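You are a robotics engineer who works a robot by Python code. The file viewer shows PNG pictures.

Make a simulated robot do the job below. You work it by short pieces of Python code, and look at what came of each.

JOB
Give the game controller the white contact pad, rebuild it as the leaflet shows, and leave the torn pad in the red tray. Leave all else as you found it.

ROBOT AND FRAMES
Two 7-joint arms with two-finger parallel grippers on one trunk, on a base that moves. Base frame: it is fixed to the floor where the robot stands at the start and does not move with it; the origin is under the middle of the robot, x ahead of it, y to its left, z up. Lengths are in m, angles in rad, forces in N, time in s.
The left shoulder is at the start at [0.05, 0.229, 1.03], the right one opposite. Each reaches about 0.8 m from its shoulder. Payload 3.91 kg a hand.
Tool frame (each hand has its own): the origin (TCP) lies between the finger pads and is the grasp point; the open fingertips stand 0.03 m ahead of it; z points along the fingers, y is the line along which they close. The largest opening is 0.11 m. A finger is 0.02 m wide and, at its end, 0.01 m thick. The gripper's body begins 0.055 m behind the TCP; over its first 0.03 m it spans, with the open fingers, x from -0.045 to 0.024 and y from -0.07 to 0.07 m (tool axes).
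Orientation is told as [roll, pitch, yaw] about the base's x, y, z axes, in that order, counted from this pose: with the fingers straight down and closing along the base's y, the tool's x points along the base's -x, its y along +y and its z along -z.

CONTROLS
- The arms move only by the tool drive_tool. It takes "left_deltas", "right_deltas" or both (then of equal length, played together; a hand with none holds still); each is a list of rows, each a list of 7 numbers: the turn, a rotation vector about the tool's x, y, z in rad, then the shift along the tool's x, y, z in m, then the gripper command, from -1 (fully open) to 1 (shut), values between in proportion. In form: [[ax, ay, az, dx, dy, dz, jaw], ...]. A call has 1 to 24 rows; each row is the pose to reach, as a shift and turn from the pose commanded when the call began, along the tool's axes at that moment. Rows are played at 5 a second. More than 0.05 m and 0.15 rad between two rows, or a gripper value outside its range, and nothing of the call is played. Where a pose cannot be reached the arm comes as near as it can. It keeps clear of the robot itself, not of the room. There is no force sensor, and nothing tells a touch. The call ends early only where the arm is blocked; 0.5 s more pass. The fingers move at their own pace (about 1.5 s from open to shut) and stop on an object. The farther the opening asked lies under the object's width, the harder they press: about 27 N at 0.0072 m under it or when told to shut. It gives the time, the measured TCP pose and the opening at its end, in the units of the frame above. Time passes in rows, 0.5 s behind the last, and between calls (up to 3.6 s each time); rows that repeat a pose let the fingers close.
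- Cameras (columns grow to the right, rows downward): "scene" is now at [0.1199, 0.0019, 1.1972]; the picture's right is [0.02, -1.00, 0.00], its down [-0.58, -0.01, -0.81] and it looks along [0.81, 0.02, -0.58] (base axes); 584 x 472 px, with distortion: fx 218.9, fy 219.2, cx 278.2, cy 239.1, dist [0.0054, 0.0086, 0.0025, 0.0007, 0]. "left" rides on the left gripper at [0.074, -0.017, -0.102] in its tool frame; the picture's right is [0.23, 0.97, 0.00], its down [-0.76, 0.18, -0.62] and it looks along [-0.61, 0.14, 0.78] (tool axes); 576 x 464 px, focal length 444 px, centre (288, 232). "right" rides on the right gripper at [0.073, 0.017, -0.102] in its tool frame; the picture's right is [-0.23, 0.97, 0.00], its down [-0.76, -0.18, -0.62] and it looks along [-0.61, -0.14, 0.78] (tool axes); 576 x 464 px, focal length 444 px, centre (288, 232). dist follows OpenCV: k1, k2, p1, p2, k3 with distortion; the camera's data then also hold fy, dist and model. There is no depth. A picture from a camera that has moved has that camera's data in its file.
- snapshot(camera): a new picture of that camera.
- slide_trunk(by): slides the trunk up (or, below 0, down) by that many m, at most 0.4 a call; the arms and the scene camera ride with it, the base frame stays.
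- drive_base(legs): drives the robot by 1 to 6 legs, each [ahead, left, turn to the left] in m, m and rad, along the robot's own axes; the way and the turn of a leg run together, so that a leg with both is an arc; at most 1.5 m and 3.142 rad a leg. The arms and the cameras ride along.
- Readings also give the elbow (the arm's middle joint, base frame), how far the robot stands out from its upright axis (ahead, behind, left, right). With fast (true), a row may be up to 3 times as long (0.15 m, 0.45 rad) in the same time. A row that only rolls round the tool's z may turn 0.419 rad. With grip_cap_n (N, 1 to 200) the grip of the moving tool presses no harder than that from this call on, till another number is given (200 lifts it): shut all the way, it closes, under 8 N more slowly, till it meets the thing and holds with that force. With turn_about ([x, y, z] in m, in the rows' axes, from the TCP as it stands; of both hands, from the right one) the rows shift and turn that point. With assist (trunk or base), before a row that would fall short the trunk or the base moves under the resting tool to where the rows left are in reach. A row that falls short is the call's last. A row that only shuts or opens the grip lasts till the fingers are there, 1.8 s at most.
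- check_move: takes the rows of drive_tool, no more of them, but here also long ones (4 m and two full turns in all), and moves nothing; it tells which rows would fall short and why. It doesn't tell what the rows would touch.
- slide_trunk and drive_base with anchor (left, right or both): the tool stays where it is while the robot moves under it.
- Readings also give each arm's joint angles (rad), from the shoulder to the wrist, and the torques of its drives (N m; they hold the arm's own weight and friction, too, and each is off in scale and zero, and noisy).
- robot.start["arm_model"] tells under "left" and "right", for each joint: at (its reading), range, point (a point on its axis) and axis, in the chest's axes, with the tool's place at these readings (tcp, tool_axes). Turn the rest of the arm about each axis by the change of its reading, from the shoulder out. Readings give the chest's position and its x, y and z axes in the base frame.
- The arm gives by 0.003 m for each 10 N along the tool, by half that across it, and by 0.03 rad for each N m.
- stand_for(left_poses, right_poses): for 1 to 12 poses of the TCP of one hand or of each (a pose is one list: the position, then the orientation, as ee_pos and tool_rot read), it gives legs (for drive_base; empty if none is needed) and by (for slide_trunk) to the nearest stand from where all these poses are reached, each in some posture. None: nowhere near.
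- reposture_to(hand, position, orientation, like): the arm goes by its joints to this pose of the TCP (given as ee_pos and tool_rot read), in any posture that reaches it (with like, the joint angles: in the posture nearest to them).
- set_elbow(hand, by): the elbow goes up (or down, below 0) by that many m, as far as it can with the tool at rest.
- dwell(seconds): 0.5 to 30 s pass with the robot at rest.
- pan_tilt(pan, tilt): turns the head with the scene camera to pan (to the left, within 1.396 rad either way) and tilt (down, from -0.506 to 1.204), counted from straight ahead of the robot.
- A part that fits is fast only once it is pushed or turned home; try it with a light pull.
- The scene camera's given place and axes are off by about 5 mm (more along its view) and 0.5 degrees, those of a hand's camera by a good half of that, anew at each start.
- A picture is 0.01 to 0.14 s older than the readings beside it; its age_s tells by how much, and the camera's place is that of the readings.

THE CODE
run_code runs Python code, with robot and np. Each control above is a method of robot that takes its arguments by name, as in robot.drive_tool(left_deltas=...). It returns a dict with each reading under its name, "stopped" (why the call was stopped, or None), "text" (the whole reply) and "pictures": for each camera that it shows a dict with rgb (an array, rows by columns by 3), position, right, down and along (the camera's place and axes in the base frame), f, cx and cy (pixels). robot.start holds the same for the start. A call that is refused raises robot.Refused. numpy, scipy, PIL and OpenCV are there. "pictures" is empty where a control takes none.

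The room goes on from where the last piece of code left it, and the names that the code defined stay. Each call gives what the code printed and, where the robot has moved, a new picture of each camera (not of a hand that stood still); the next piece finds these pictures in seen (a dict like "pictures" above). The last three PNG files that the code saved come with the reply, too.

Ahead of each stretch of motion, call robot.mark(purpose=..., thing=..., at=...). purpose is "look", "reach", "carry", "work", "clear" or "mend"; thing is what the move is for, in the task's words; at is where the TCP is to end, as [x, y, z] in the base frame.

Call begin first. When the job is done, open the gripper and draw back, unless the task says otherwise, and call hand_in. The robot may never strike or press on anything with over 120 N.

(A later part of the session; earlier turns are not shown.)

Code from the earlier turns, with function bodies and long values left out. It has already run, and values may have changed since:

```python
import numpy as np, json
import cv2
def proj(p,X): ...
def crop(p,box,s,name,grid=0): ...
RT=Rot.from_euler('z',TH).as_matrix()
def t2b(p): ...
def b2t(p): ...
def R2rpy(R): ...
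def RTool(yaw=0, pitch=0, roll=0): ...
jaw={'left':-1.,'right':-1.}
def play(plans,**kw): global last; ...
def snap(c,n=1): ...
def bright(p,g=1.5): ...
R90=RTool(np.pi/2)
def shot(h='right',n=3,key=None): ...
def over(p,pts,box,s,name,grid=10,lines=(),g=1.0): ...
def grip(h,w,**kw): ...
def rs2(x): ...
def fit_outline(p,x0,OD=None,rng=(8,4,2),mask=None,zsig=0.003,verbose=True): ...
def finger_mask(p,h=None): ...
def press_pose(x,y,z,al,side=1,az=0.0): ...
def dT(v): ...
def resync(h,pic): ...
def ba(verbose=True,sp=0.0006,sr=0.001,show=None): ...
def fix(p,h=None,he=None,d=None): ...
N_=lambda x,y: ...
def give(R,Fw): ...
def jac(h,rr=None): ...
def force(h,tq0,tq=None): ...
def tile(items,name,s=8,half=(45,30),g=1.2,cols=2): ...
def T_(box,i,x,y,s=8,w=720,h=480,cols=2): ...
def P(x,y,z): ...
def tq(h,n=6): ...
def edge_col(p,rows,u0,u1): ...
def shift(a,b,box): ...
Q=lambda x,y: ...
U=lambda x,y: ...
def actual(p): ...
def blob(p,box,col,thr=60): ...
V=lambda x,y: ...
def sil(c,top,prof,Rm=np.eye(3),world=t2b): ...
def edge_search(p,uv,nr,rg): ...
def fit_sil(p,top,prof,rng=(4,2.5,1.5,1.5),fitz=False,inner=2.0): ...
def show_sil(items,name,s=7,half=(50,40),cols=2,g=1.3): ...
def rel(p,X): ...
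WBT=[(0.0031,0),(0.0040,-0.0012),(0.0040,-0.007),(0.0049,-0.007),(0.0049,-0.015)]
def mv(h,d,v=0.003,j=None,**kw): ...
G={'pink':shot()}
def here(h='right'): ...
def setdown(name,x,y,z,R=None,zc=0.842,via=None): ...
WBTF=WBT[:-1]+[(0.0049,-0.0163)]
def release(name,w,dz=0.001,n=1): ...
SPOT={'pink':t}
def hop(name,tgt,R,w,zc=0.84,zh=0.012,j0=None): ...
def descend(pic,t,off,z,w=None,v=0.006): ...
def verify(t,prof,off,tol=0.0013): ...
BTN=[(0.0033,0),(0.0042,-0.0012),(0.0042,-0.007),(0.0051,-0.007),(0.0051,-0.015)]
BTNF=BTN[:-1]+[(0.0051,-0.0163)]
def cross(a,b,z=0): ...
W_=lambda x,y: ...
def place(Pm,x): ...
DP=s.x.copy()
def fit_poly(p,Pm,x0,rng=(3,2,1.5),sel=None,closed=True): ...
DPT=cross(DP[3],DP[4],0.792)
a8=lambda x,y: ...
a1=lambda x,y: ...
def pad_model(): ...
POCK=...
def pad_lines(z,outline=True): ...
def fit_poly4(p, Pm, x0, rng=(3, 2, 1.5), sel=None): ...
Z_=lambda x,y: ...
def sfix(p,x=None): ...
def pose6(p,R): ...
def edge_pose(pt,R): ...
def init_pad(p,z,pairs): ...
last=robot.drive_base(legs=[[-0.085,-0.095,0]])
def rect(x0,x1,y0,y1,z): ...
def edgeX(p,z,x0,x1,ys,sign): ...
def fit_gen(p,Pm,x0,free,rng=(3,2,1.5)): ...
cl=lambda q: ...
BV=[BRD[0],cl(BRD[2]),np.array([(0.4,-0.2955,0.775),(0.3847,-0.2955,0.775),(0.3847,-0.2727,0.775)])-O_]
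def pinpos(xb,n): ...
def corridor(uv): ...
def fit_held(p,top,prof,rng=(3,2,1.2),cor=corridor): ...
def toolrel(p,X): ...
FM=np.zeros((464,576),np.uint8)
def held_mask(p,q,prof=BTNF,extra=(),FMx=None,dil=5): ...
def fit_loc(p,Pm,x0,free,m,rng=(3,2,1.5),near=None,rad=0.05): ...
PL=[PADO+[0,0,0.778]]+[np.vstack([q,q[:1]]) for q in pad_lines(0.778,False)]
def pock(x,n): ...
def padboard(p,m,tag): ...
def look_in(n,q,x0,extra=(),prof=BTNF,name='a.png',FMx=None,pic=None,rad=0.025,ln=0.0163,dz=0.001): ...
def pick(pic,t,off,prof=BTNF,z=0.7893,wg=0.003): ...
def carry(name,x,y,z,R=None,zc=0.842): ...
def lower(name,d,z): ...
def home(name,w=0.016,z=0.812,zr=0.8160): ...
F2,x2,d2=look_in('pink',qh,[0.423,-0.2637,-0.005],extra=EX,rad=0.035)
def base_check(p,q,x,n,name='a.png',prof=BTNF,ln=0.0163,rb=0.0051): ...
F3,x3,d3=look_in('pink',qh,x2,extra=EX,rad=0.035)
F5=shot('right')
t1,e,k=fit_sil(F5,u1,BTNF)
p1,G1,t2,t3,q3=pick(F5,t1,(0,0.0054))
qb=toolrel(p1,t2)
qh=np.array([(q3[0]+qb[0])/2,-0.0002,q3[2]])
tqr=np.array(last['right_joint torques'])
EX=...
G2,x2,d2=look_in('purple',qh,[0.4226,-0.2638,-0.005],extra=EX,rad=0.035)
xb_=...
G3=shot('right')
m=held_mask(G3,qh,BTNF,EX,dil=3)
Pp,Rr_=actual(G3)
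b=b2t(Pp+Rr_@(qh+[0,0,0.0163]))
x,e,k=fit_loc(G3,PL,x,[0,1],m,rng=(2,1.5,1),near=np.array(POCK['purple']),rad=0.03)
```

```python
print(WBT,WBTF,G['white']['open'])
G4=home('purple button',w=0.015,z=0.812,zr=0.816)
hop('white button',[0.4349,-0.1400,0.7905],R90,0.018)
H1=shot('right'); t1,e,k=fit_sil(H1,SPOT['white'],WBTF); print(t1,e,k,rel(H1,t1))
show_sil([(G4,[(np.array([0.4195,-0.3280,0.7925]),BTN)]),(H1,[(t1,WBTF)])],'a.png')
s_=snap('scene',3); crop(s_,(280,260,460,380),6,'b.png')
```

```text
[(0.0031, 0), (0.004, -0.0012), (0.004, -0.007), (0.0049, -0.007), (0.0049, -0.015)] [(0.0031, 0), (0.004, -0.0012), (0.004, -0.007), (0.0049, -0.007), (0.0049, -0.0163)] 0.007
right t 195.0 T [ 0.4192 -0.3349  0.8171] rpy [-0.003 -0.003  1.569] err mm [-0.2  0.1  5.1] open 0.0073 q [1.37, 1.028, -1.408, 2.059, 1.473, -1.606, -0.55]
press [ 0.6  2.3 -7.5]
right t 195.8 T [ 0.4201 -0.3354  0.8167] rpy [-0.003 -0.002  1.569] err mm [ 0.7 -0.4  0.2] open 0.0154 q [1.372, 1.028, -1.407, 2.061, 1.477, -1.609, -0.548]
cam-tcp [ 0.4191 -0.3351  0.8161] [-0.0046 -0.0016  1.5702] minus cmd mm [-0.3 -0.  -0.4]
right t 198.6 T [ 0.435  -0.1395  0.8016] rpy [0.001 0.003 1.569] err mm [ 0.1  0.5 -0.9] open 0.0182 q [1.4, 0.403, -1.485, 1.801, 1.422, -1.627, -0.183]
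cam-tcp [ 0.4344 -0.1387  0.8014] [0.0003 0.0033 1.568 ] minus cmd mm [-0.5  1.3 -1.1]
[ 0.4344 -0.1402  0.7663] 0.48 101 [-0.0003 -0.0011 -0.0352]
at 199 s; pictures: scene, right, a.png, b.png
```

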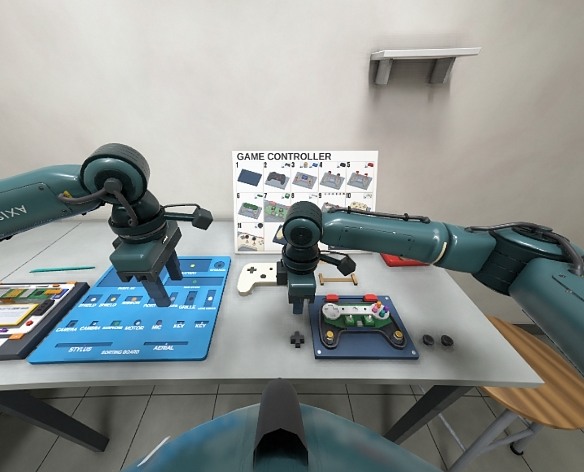

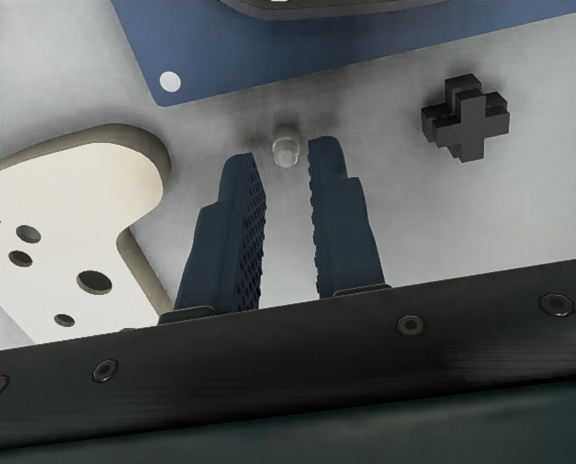

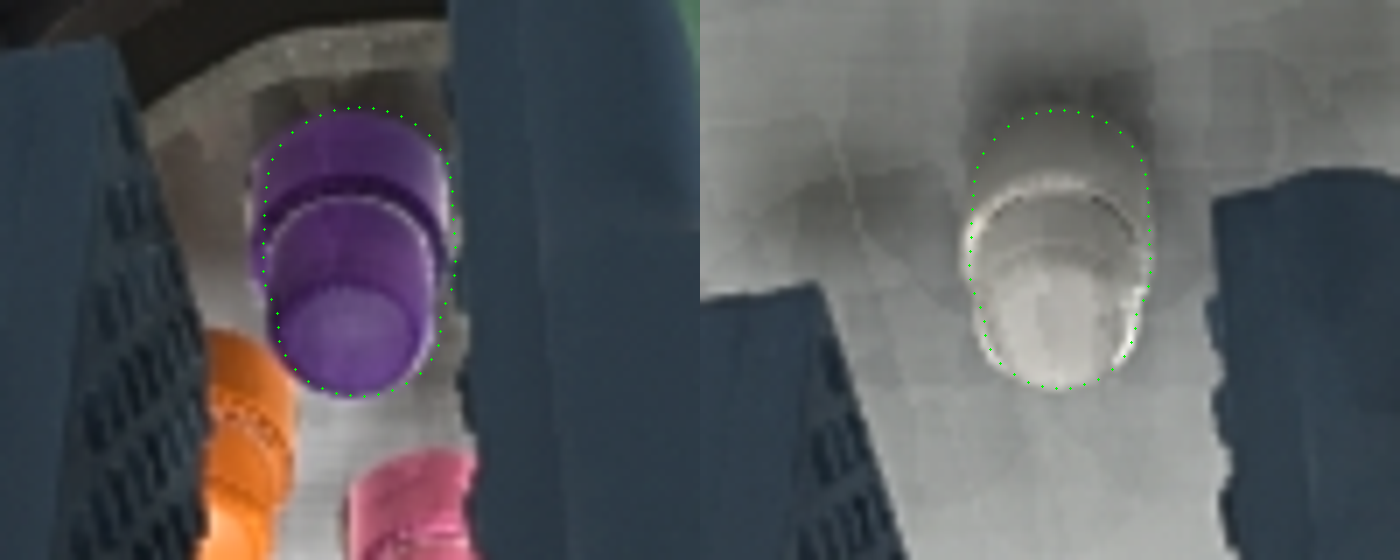

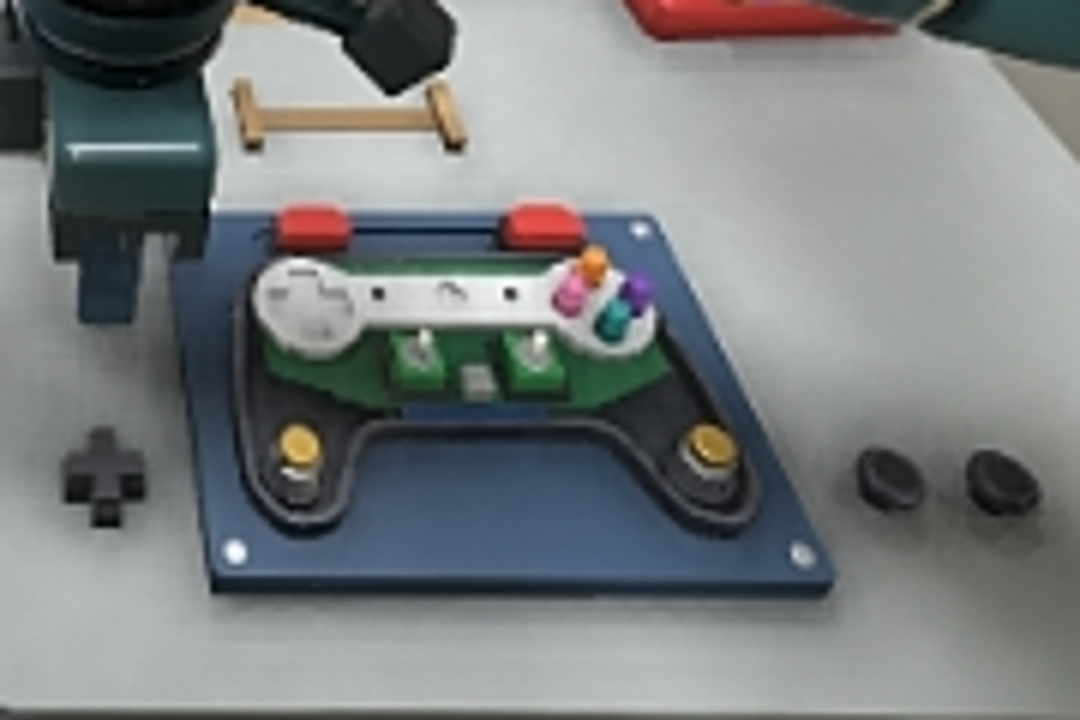

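```python
p1,H2,t2,t3,q3=pick(H1,t1+[0.0002,0,0],(0,-0.0025),prof=WBTF)
show_sil([(p1,[(t2,WBTF)]),(H2,[(t3,WBTF)])],'b.png')
qb=toolrel(p1,t2)
qh=np.array([(q3[0]+qb[0])/2,-0.0002,q3[2]])
assert 0.0005<qh[0]<0.005
carry('white button',0.4228,-0.2645+qh[0],0.8210)
tqr=np.array(last['right_joint torques'])
EX=[(np.array([0.4083,-0.3165,0.7925]),BTN),(np.array([0.4305,-0.3165,0.7925]),BTN),(np.array([0.4197,-0.3048,0.7925]),BTN),(np.array([0.4195,-0.3280,0.7925]),BTN)]
H3,x2,d2=look_in('white',qh,[0.4228,-0.2638,-0.005],extra=EX,rad=0.045,prof=WBTF)
base_check(H3,qh,x2,'white','c.png',rb=0.005)
```

```text
right t 199.7 T [ 0.4355 -0.1378  0.7891] rpy [0.003 0.003 1.569] err mm [ 0.7  0.8 -0.2] open 0.0182 q [1.379, 0.4, -1.501, 1.792, 1.398, -1.609, -0.187]
cam-tcp [ 0.4355 -0.1373  0.7899] [0.0014 0.0042 1.5693] minus cmd mm [0.7 1.2 0.6]
verify [ 0.4352 -0.1396  0.7663] 0.34 108 rel [-0.0003 -0.0021 -0.0232]
right t 200.5 T [ 0.4354 -0.1381  0.789 ] rpy [ 0.003 -0.005  1.569] err mm [ 0.6  0.5 -0.3] open 0.0072 q [1.377, 0.407, -1.497, 1.798, 1.398, -1.602, -0.188]
cam-tcp [ 0.4332 -0.1381  0.7889] [ 0.0017 -0.0044  1.5669] minus cmd mm [-1.6  0.5 -0.4]
in hand: before [ 1.9785  0.2651 23.1939] after [ 1.8675 -0.3326 22.6358] 0.17 42
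right t 202.9 T [ 0.4233 -0.2621  0.8224] rpy [0.    0.001 1.57 ] err mm [0.5 0.5 1.4] open 0.0071 q [1.388, 0.799, -1.421, 2.021, 1.463, -1.644, -0.363]
cam-tcp [ 0.423  -0.2615  0.8217] [0.0003 0.0007 1.5698] minus cmd mm [0.2 1.1 0.7]
 global [ 0.4226 -0.2642 -0.0048  0.0024] 0.24 307 pocket-base mm [-0.68 -0.47 -2.78]
 local  [ 0.4227 -0.2637 -0.0048  0.001 ] 0.2 161 pocket-base mm [-0.64  0.07 -4.14] force [0. 0. 0.]
[[-2.61  0.63 -0.01]
 [ 0.55  2.33  1.3 ]]
at 203 s; pictures: scene, right, b.png, a.png, c.png
```

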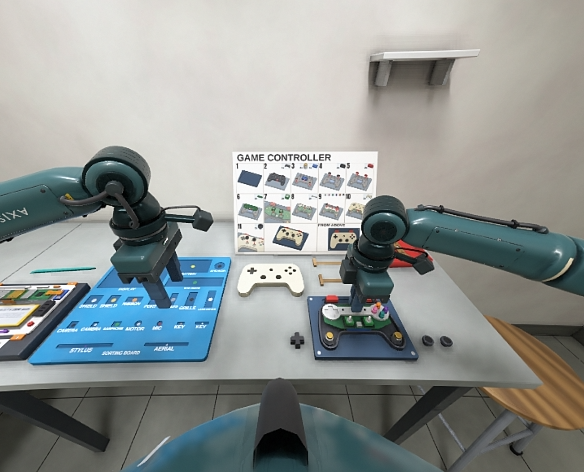

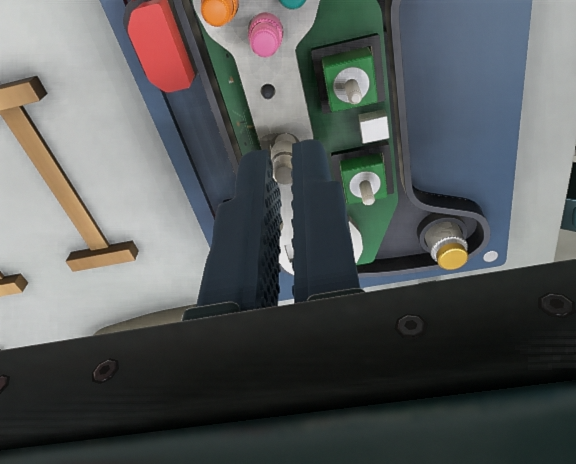

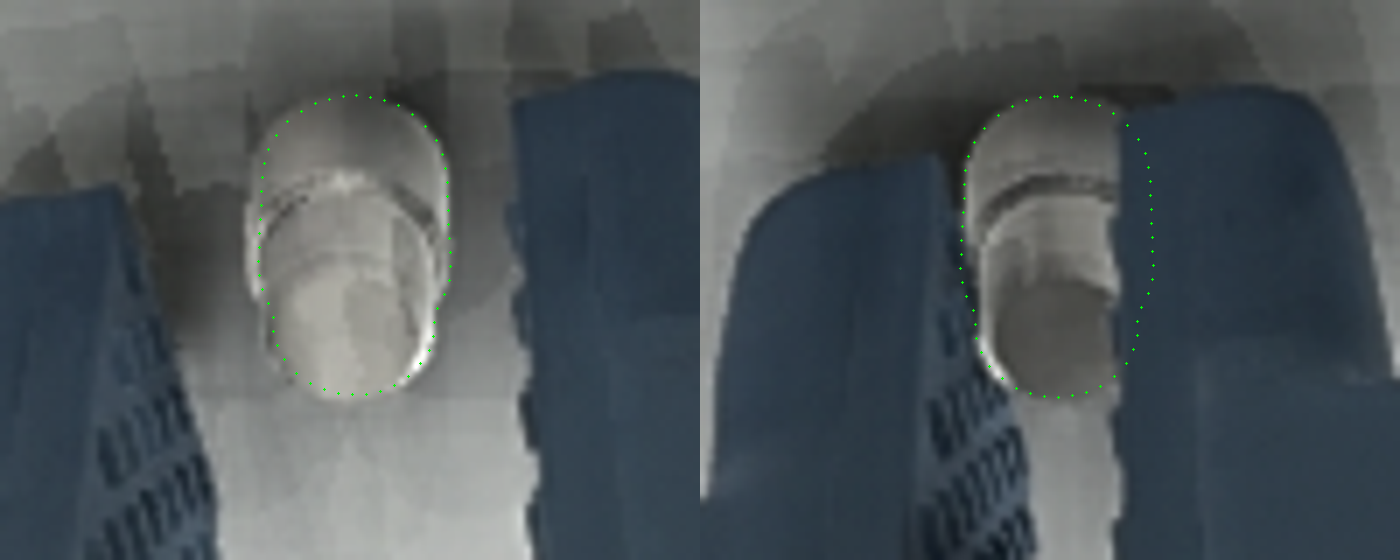

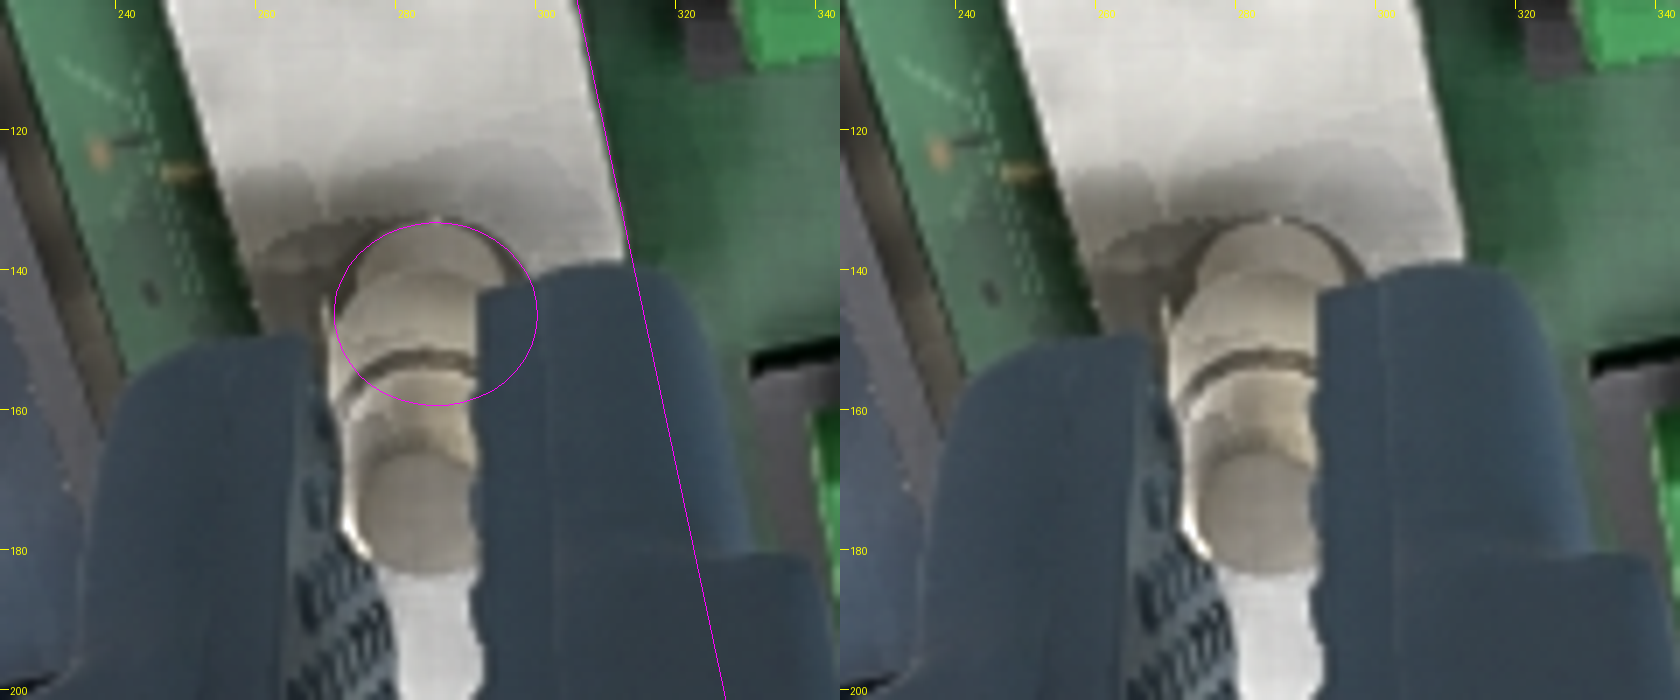

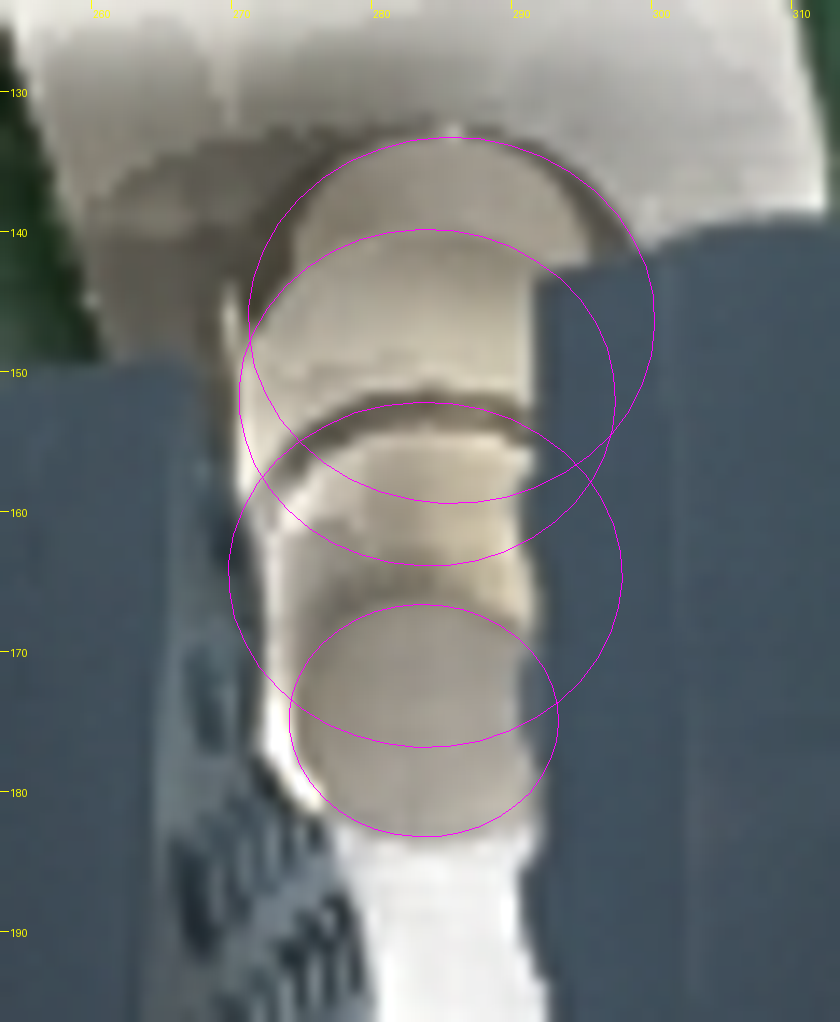

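```python
lower('white button',(-0.0004,-0.0005),0.8142)
H4,x3,d3=look_in('white',qh,x2,extra=EX,rad=0.045,prof=WBTF)
```

```text
right t 204.0 T [ 0.4222 -0.2626  0.8155] rpy [-0.002  0.001  1.57 ] err mm [-0.2  0.5  1.3] open 0.0074 q [1.377, 0.803, -1.426, 2.025, 1.45, -1.634, -0.365]
cam-tcp [ 0.4225 -0.263   0.8144] [-0.0029  0.0017  1.5702] minus cmd mm [0.1 0.  0.2]
 global [ 0.4225 -0.2646 -0.0002  0.0006] 0.23 302 pocket-base mm [-0.11  0.2   2.52]
 local  [ 0.4224 -0.2647 -0.0002  0.001 ] 0.2 125 pocket-base mm [-0.19  0.13  2.97] force [ 0.9  1.  -6.1]
at 204 s; pictures: scene, right, a.png
```

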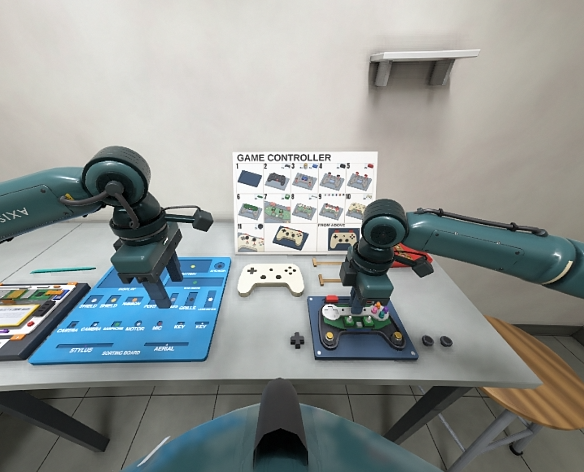

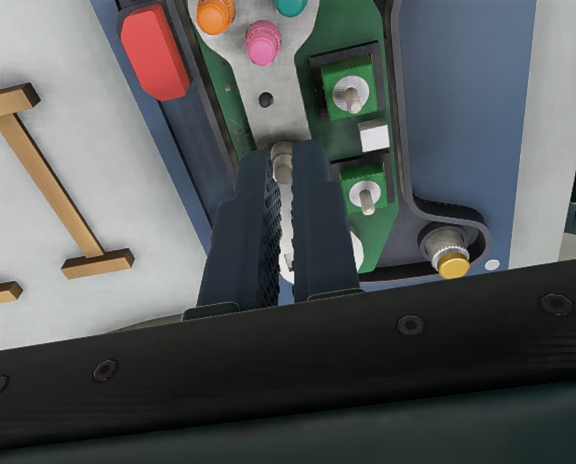

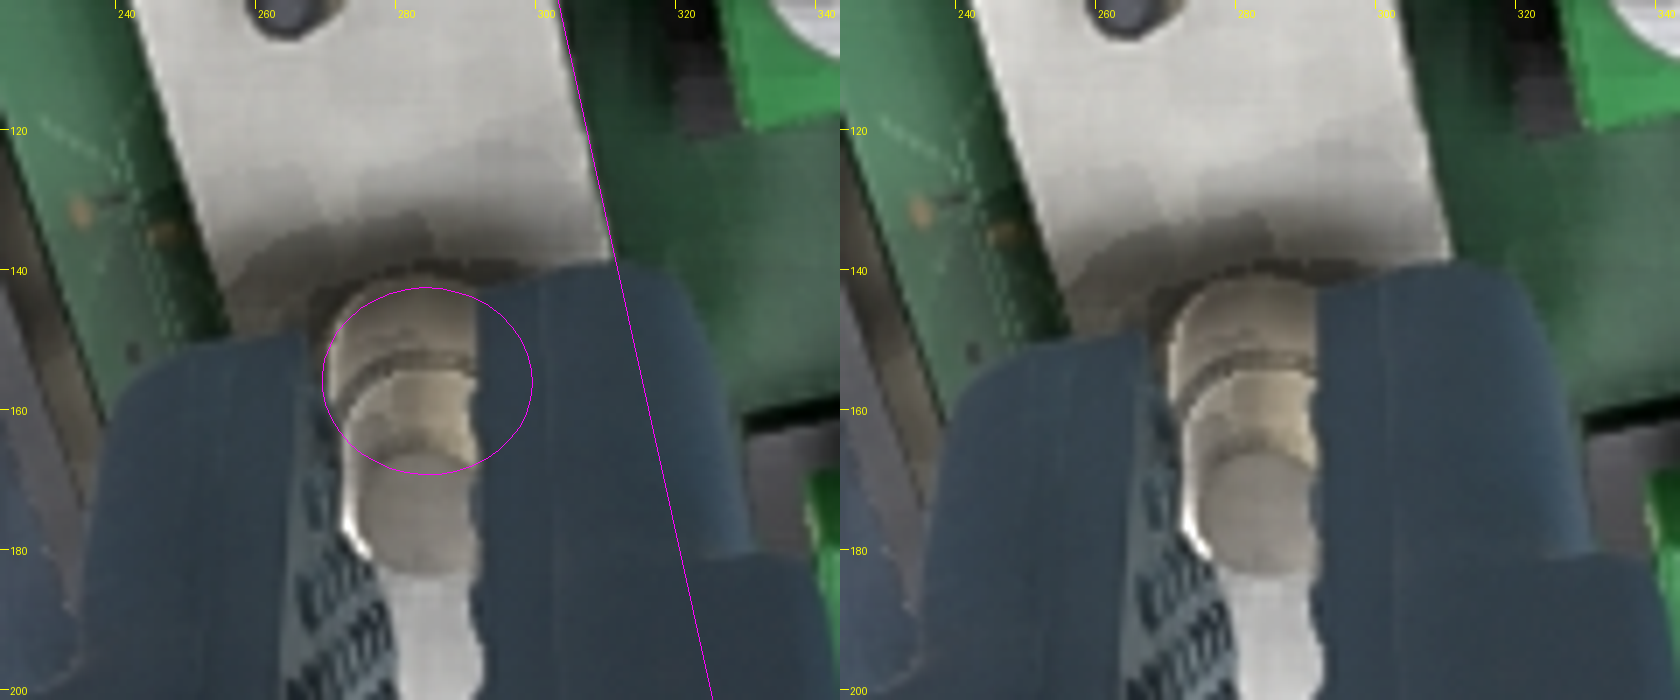

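```python
print(np.array(DP).shape if not isinstance(DP,list) else [np.array(q).shape for q in DP]); print(DP); print(DPT)
H5=home('white button',w=0.015,z=0.812,zr=0.8155)
hop('D-pad',[0.3686,-0.1365,0.7915],R90,0.034)
I1=shot('right')
tile([(H5,(285,160)),(G['white'],(285,160))],'a.png',s=10,half=(35,35),g=1.2)
tile([(I1,(285,160)),(G['dpad'],(285,160))],'b.png',s=6,half=(70,60),g=2.0)
```

```text
(5,)
[ 0.4207 -0.2109 -0.0022  0.0122  0.004 ]
[[ 0.004  -0.0122  0.792 ]
 [-0.004  -0.0122  0.792 ]
 [-0.004  -0.004   0.792 ]
 [-0.0122 -0.004   0.792 ]
 [-0.0122  0.004   0.792 ]
 [-0.004   0.004   0.792 ]
 [-0.004   0.0122  0.792 ]
 [ 0.004   0.0122  0.792 ]
 [ 0.004   0.004   0.792 ]
 [ 0.0122  0.004   0.792 ]
 [ 0.0122 -0.004   0.792 ]
 [ 0.004  -0.004   0.792 ]]
right t 204.6 T [ 0.4221 -0.2626  0.8155] rpy [-0.002  0.001  1.57 ] err mm [-0.3  0.5  3.5] open 0.0075 q [1.375, 0.803, -1.426, 2.025, 1.449, -1.634, -0.365]
press [  1.8   1.6 -11.1]
right t 205.6 T [ 0.4221 -0.2626  0.816 ] rpy [-0.002  0.001  1.57 ] err mm [-0.3  0.5  0. ] open 0.0153 q [1.377, 0.803, -1.424, 2.026, 1.45, -1.635, -0.363]
cam-tcp [ 0.4224 -0.263   0.8149] [-0.0035  0.0021  1.5702] minus cmd mm [ 0.   0.1 -1.1]
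right t 208.0 T [ 0.3678 -0.136   0.8049] rpy [-0.004  0.001  1.569] err mm [-0.8  0.5  1.4] open 0.0337 q [1.37, 0.424, -1.491, 2.039, 1.403, -1.651, 0.031]
cam-tcp [ 0.3682 -0.1353  0.8036] [-0.0019  0.0016  1.5679] minus cmd mm [-0.4  1.2  0.1]
(250, 125, 320, 195)
(250, 125, 320, 195)
(215, 100, 355, 220)
(215, 100, 355, 220)
at 208 s; pictures: scene, right, a.png, b.png
```

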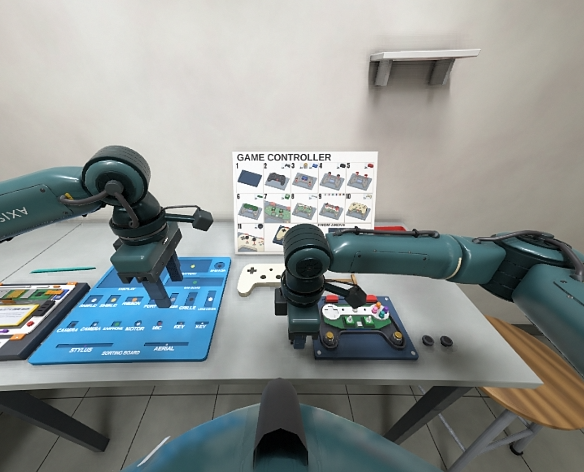

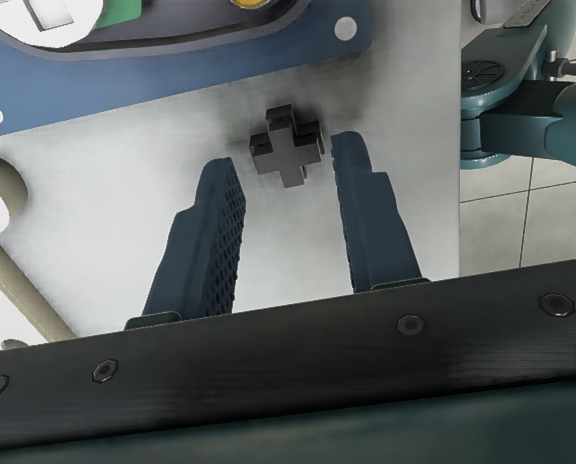

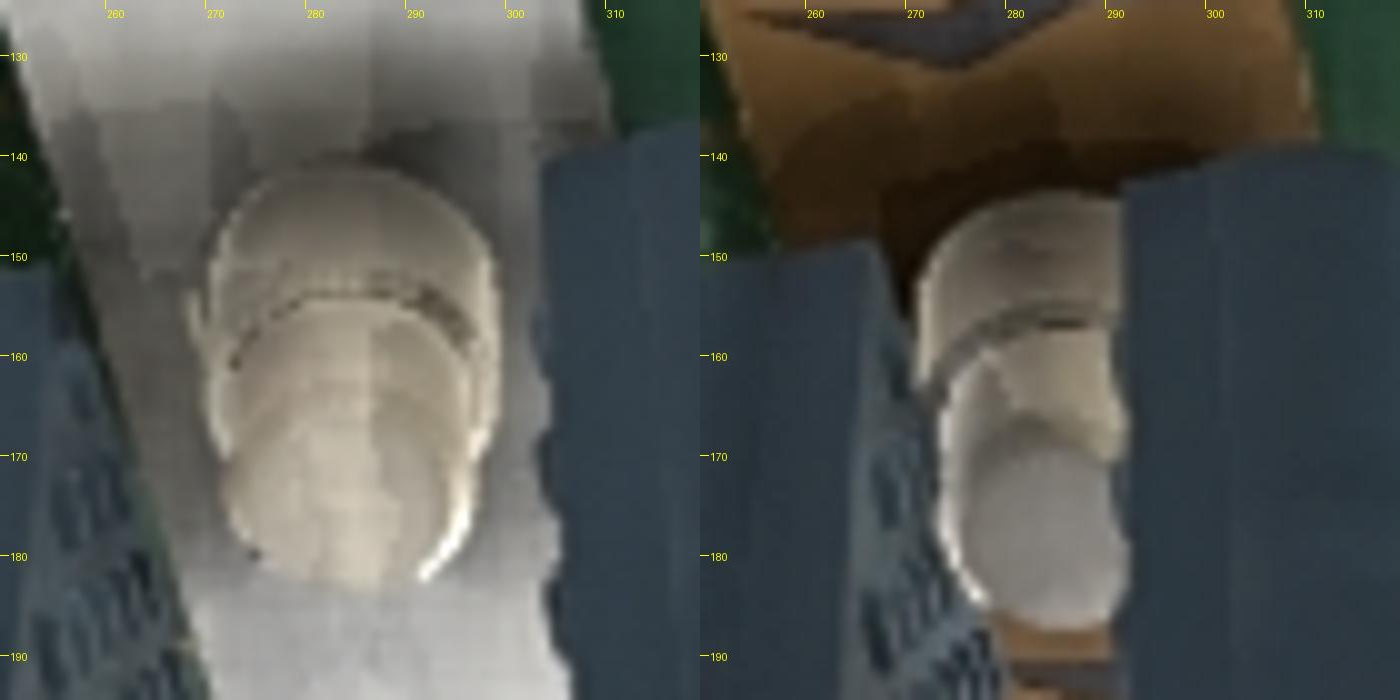

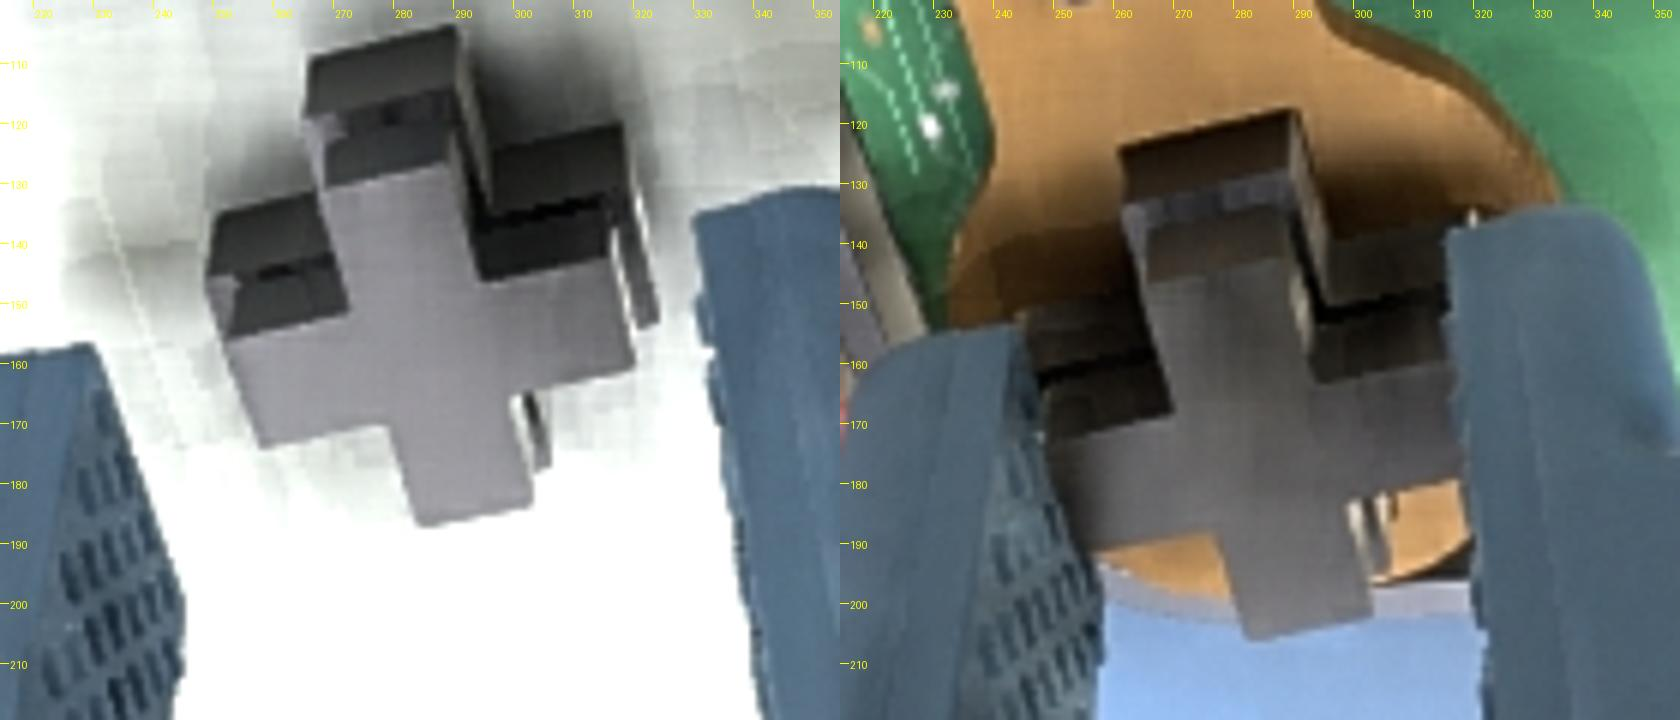

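```python
DT=cross(0.0122,0.004,0.7663)
xd,e,k=fit_poly(I1,DT,[0.3686,-0.1357,0.009]); print(xd,e,k,rel(I1,[xd[0],xd[1],0.7663]))
assert e<0.5
descend(I1,np.array([xd[0],xd[1],0.7663]),(0,-0.0003),0.7895)
I2=shot('right'); xd2,e,k=fit_poly(I2,DT,xd); r_=rel(I2,[xd2[0],xd2[1],0.7663]);print(xd2,e,k,r_)
assert np.abs(r_[:2]).max()<0.0016 and e<0.5
grip('right',0.019)
I3=shot('right'); xd3,e,k=fit_poly(I3,DT,xd2); qh=toolrel(I3,[xd3[0],xd3[1],0.7663]);print(xd3,e,k,qh*1000, R2rpy(RT.T@actual(I3)[1]))
over(I3,[],(215,90,355,220),7,'a.png',20,lines=[place(np.vstack([DT,DT[:1]]),xd3),place(np.vstack([cross(0.0141,0.005,0.750),cross(0.0141,0.005,0.750)[:1]]),xd3)],g=2.0)
```

```text
[ 0.3679 -0.1353  0.0088] 0.23 196 [-0.0001  0.0003 -0.038 ]
right t 209.2 T [ 0.369  -0.1347  0.7901] rpy [-0.004  0.001  1.568] err mm [0.5 1.2 0.6] open 0.0337 q [1.347, 0.424, -1.513, 2.03, 1.368, -1.632, 0.024]
cam-tcp [ 0.3682 -0.1359  0.7899] [-0.0029  0.0036  1.5684] minus cmd mm [-0.3 -0.   0.4]
[ 0.3682 -0.1357  0.0092] 0.17 196 [-0.0004 -0.0004 -0.0237]
right t 210.0 T [ 0.3689 -0.1346  0.7899] rpy [-0.004  0.001  1.568] err mm [0.3 1.2 0.4] open 0.0238 q [1.346, 0.424, -1.513, 2.03, 1.368, -1.632, 0.024]
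cam-tcp [ 0.3682 -0.1358  0.7897] [-0.0029  0.0036  1.5684] minus cmd mm [-0.3  0.   0.2]
[ 0.3687 -0.1356  0.0036] 0.2 142 [ 0.3131 -0.0771 23.4948] [-0.0029  0.0036  1.5684]
at 210 s; pictures: scene, right, a.png
```

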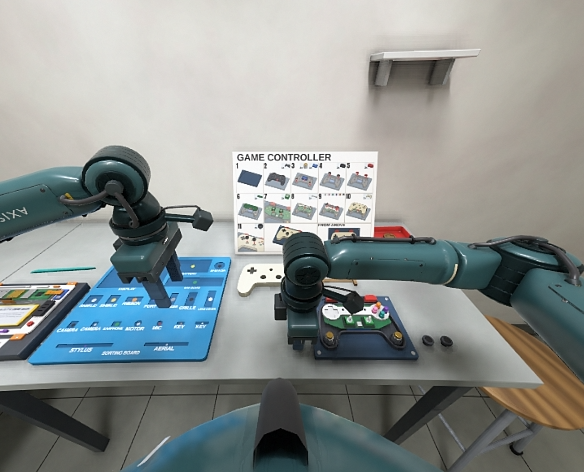

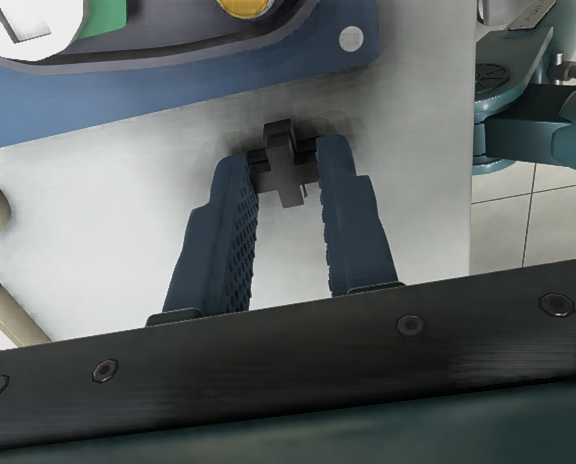

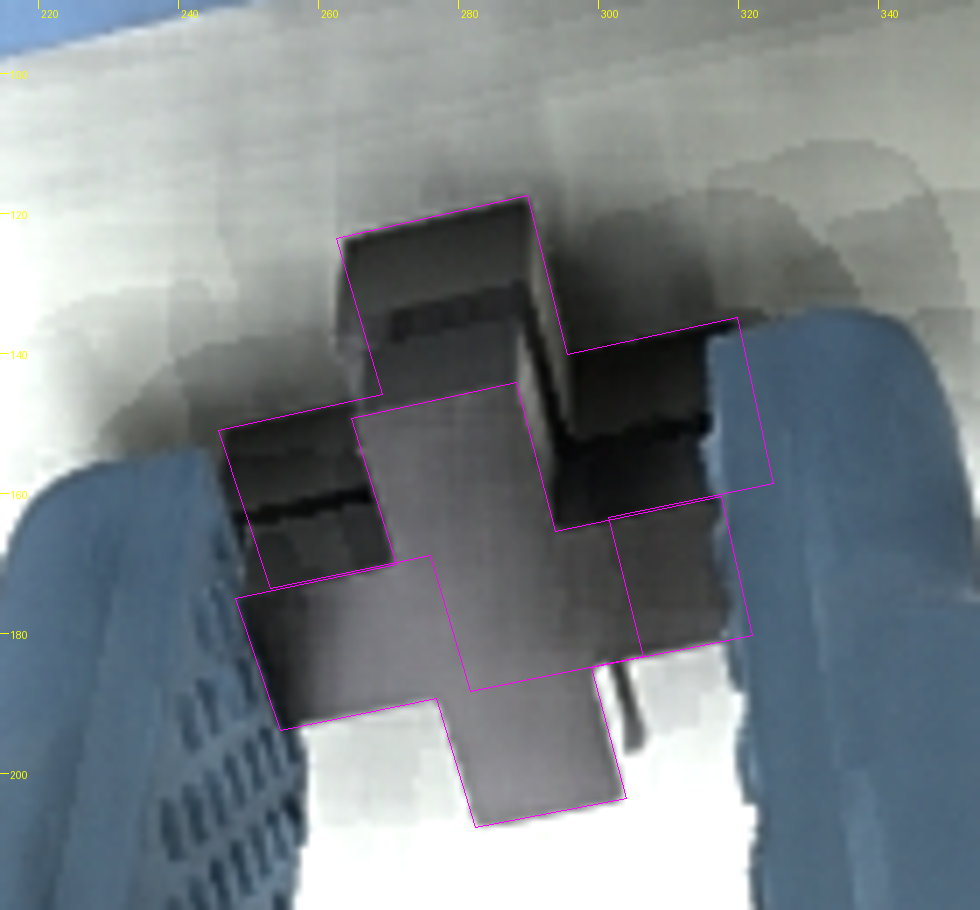

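```python
carry('D-pad',0.4197,-0.2121,0.8218,R=RTool(np.pi/2-0.006))
tqr=np.array(last['right_joint torques'])
I4=shot('right')
def look_dp(p,x0,name='a.png'):
    c=fix(p);Pp,Rr_=actual(p);top=b2t(Pp+Rr_@qh);b=b2t(Pp+Rr_@(qh+[0,0,0.0163]));yh=R2rpy(RT.T@Rr_)[2]-np.pi/2+0.006
    xt,e,k=fit_poly(p,cross(0.0122,0.004,top[2]),[top[0],top[1],yh]);print('top fit',xt,e,k,'expected',top,yh)
    m=cv2.erode(finger_mask(p).astype(np.uint8),np.ones((5,5),np.uint8))
    for zz in np.linspace(b[2],top[2],17):
        a_,b_=(0.0141,0.005) if zz<top[2]-0.0068 else (0.0122,0.004)
        cv2.fillPoly(m,[np.round(proj(c,t2b(place(cross(a_,b_,zz),xt)))).astype(np.int32)],1)
    m=cv2.dilate(m,np.ones((3,3),np.uint8))>0
    for free,rad in [([0,1,2,3],0.2),([0,1,2],0.2),([0,1],0.03)]:
        x,e,k=fit_loc(p,PL,np.r_[x0[:3],0.001],free,m,rng=(2.5,2,1.5),near=np.array([-0.003,0.0525]),rad=rad);x0=x if len(free)==3 else x0
        print(x,e,k,'pocket-base',((pock(x,'dpad')-b)*1000).round(2),'yaw',round(x[2]-xt[2],4))
    cb=cross(0.0141,0.005,b[2])
    over(p,[],(215,70,365,210),7,name,20,lines=[place(q_,x)+[0,0,0.001] for q_ in PL]+[place(np.vstack([cb,cb[:1]]),[b[0],b[1],xt[2]])],g=1.4)
    print('force',force('right',tqr));return x
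x2=look_dp(I4,[0.4226,-0.2641,-0.003]); crop(bright(I4,1.4),(215,70,365,210),7,'b.png',20)
```

```text
right t 212.3 T [ 0.4191 -0.2107  0.8218] rpy [-0.004  0.001  1.568] err mm [-0.6  1.4  0. ] open 0.0236 q [1.405, 0.648, -1.436, 1.988, 1.459, -1.656, -0.243]
cam-tcp [ 0.4187 -0.2116  0.8211] [-0.0042  0.0012  1.5675] minus cmd mm [-1.   0.5 -0.7]
top fit [ 0.419  -0.2115  0.0053] 0.19 141 expected [ 0.4191 -0.2115  0.7979] 0.0027164468312137428
[ 0.4216 -0.2653 -0.0054  0.0025] 0.22 263 pocket-base [-0.26 -1.22 -1.16] yaw -0.0107
[ 0.4217 -0.2647 -0.0086  0.001 ] 0.21 260 pocket-base [-0.02 -0.62 -2.65] yaw -0.0139
[ 0.4216 -0.2647 -0.0086  0.001 ] 0.24 167 pocket-base [-0.04 -0.62 -2.65] yaw -0.0139
force [0. 0. 0.]
at 212 s; pictures: scene, right, a.png, b.png
```

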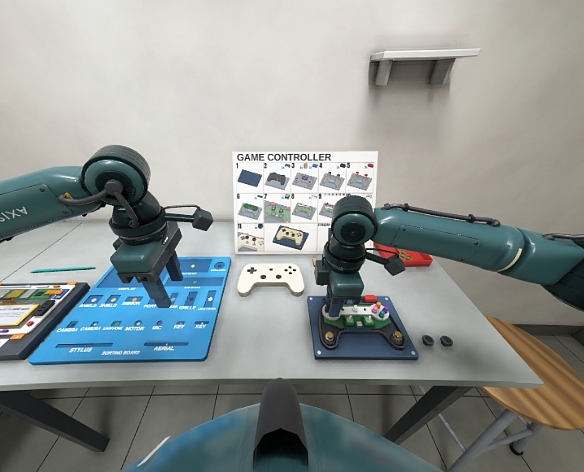

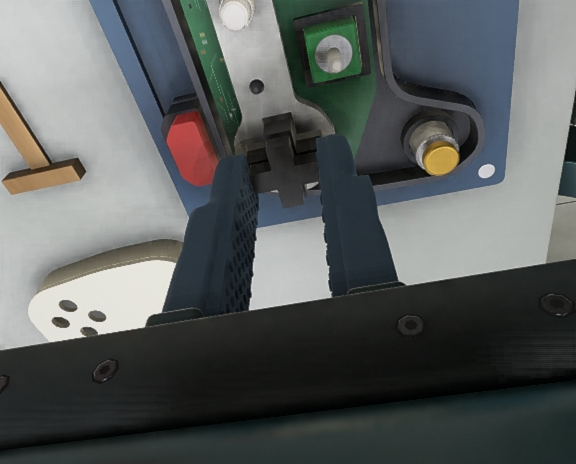

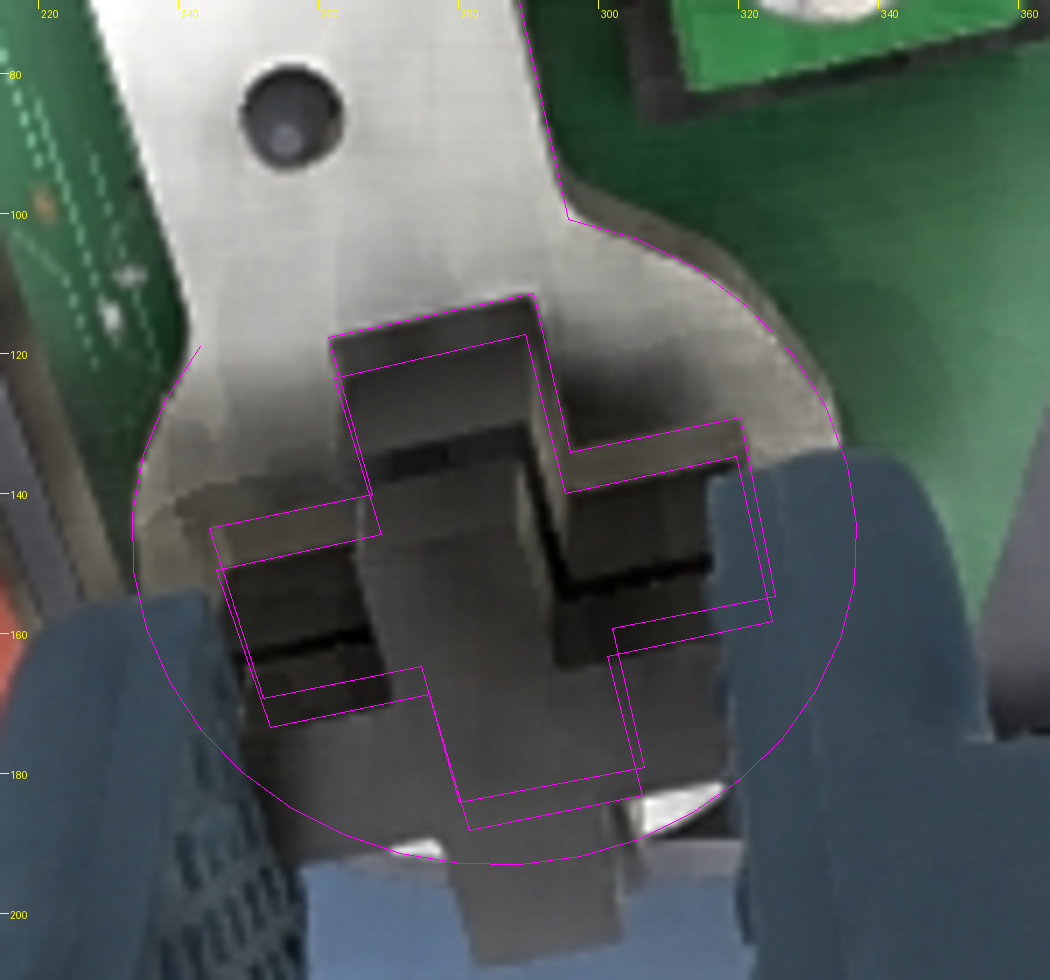

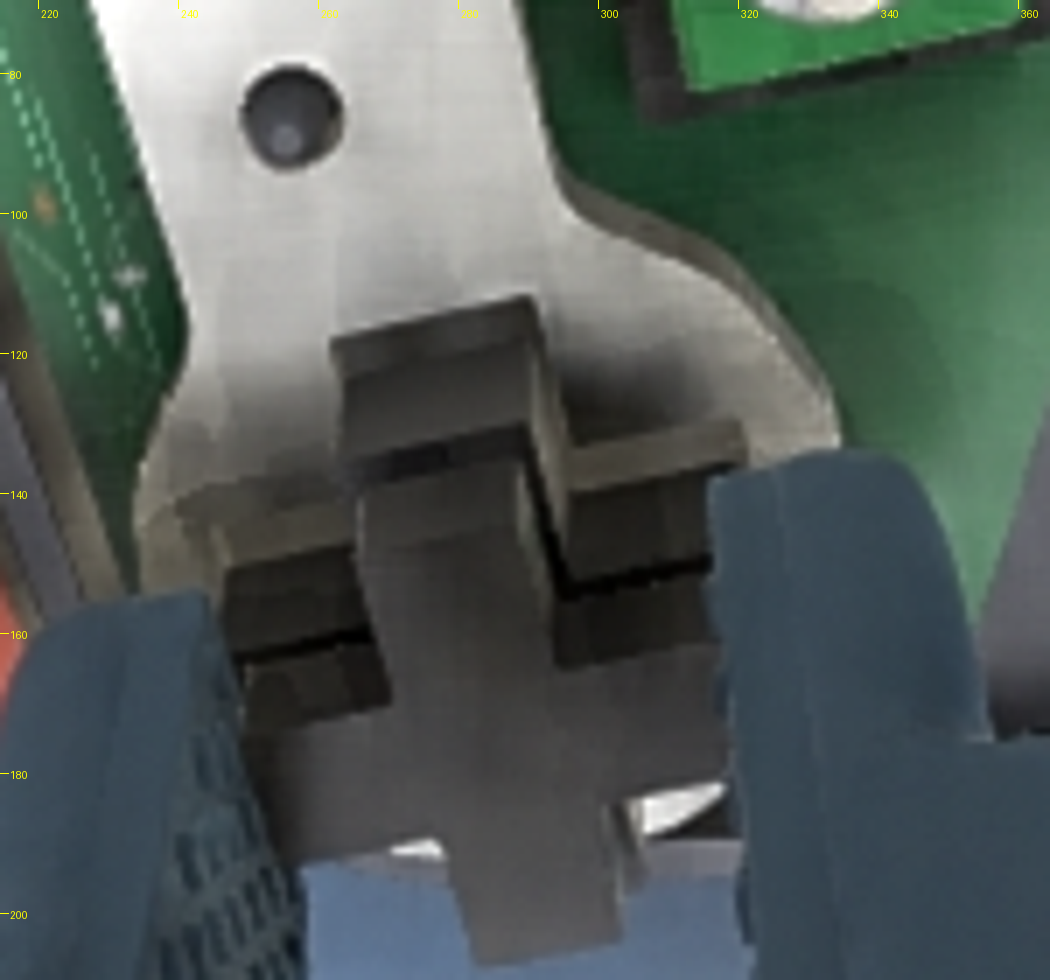

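```python
p_=here();R=RTool(np.pi/2-0.015);q=(p_[0]-0.0001,p_[1]-0.0007)
robot.mark(purpose="work",thing="D-pad",at=P(*q,0.816).tolist())
play({'right':[(P(*q,z_),R,jaw['right']) for z_ in (0.8211,0.8192,0.8170,0.8148)]})
I5=shot('right'); x3=look_dp(I5,x2)
tile([(I5,(285,150)),(G['dpad'],(285,150))],'b.png',s=7,half=(60,50),g=1.8)
```

```text
right t 213.6 T [ 0.4184 -0.2128  0.8169] rpy [-0.006  0.001  1.559] err mm [-1.2  0.   2.1] open 0.0236 q [1.393, 0.651, -1.443, 1.991, 1.443, -1.648, -0.236]
cam-tcp [ 0.418  -0.2119  0.816 ] [-0.0053  0.0036  1.5599] minus cmd mm [-1.6  0.9  1.2]
top fit [ 0.4184 -0.2128  0.0017] 0.17 142 expected [ 0.4184 -0.2127  0.793 ] -0.004907545808434893
[ 0.4208 -0.2653 -0.0059  0.0025] 0.22 210 pocket-base [-0.34 -0.    3.84] yaw -0.0075
[ 0.4209 -0.2646 -0.0077  0.001 ] 0.22 215 pocket-base [-0.13  0.76  2.33] yaw -0.0094
[ 0.4209 -0.2645 -0.0077  0.001 ] 0.36 101 pocket-base [-0.17  0.8   2.33] yaw -0.0094
force [-1.3  0.2 -3.5]
(225, 100, 345, 200)
(225, 100, 345, 200)
at 214 s; pictures: scene, right, a.png, b.png
```

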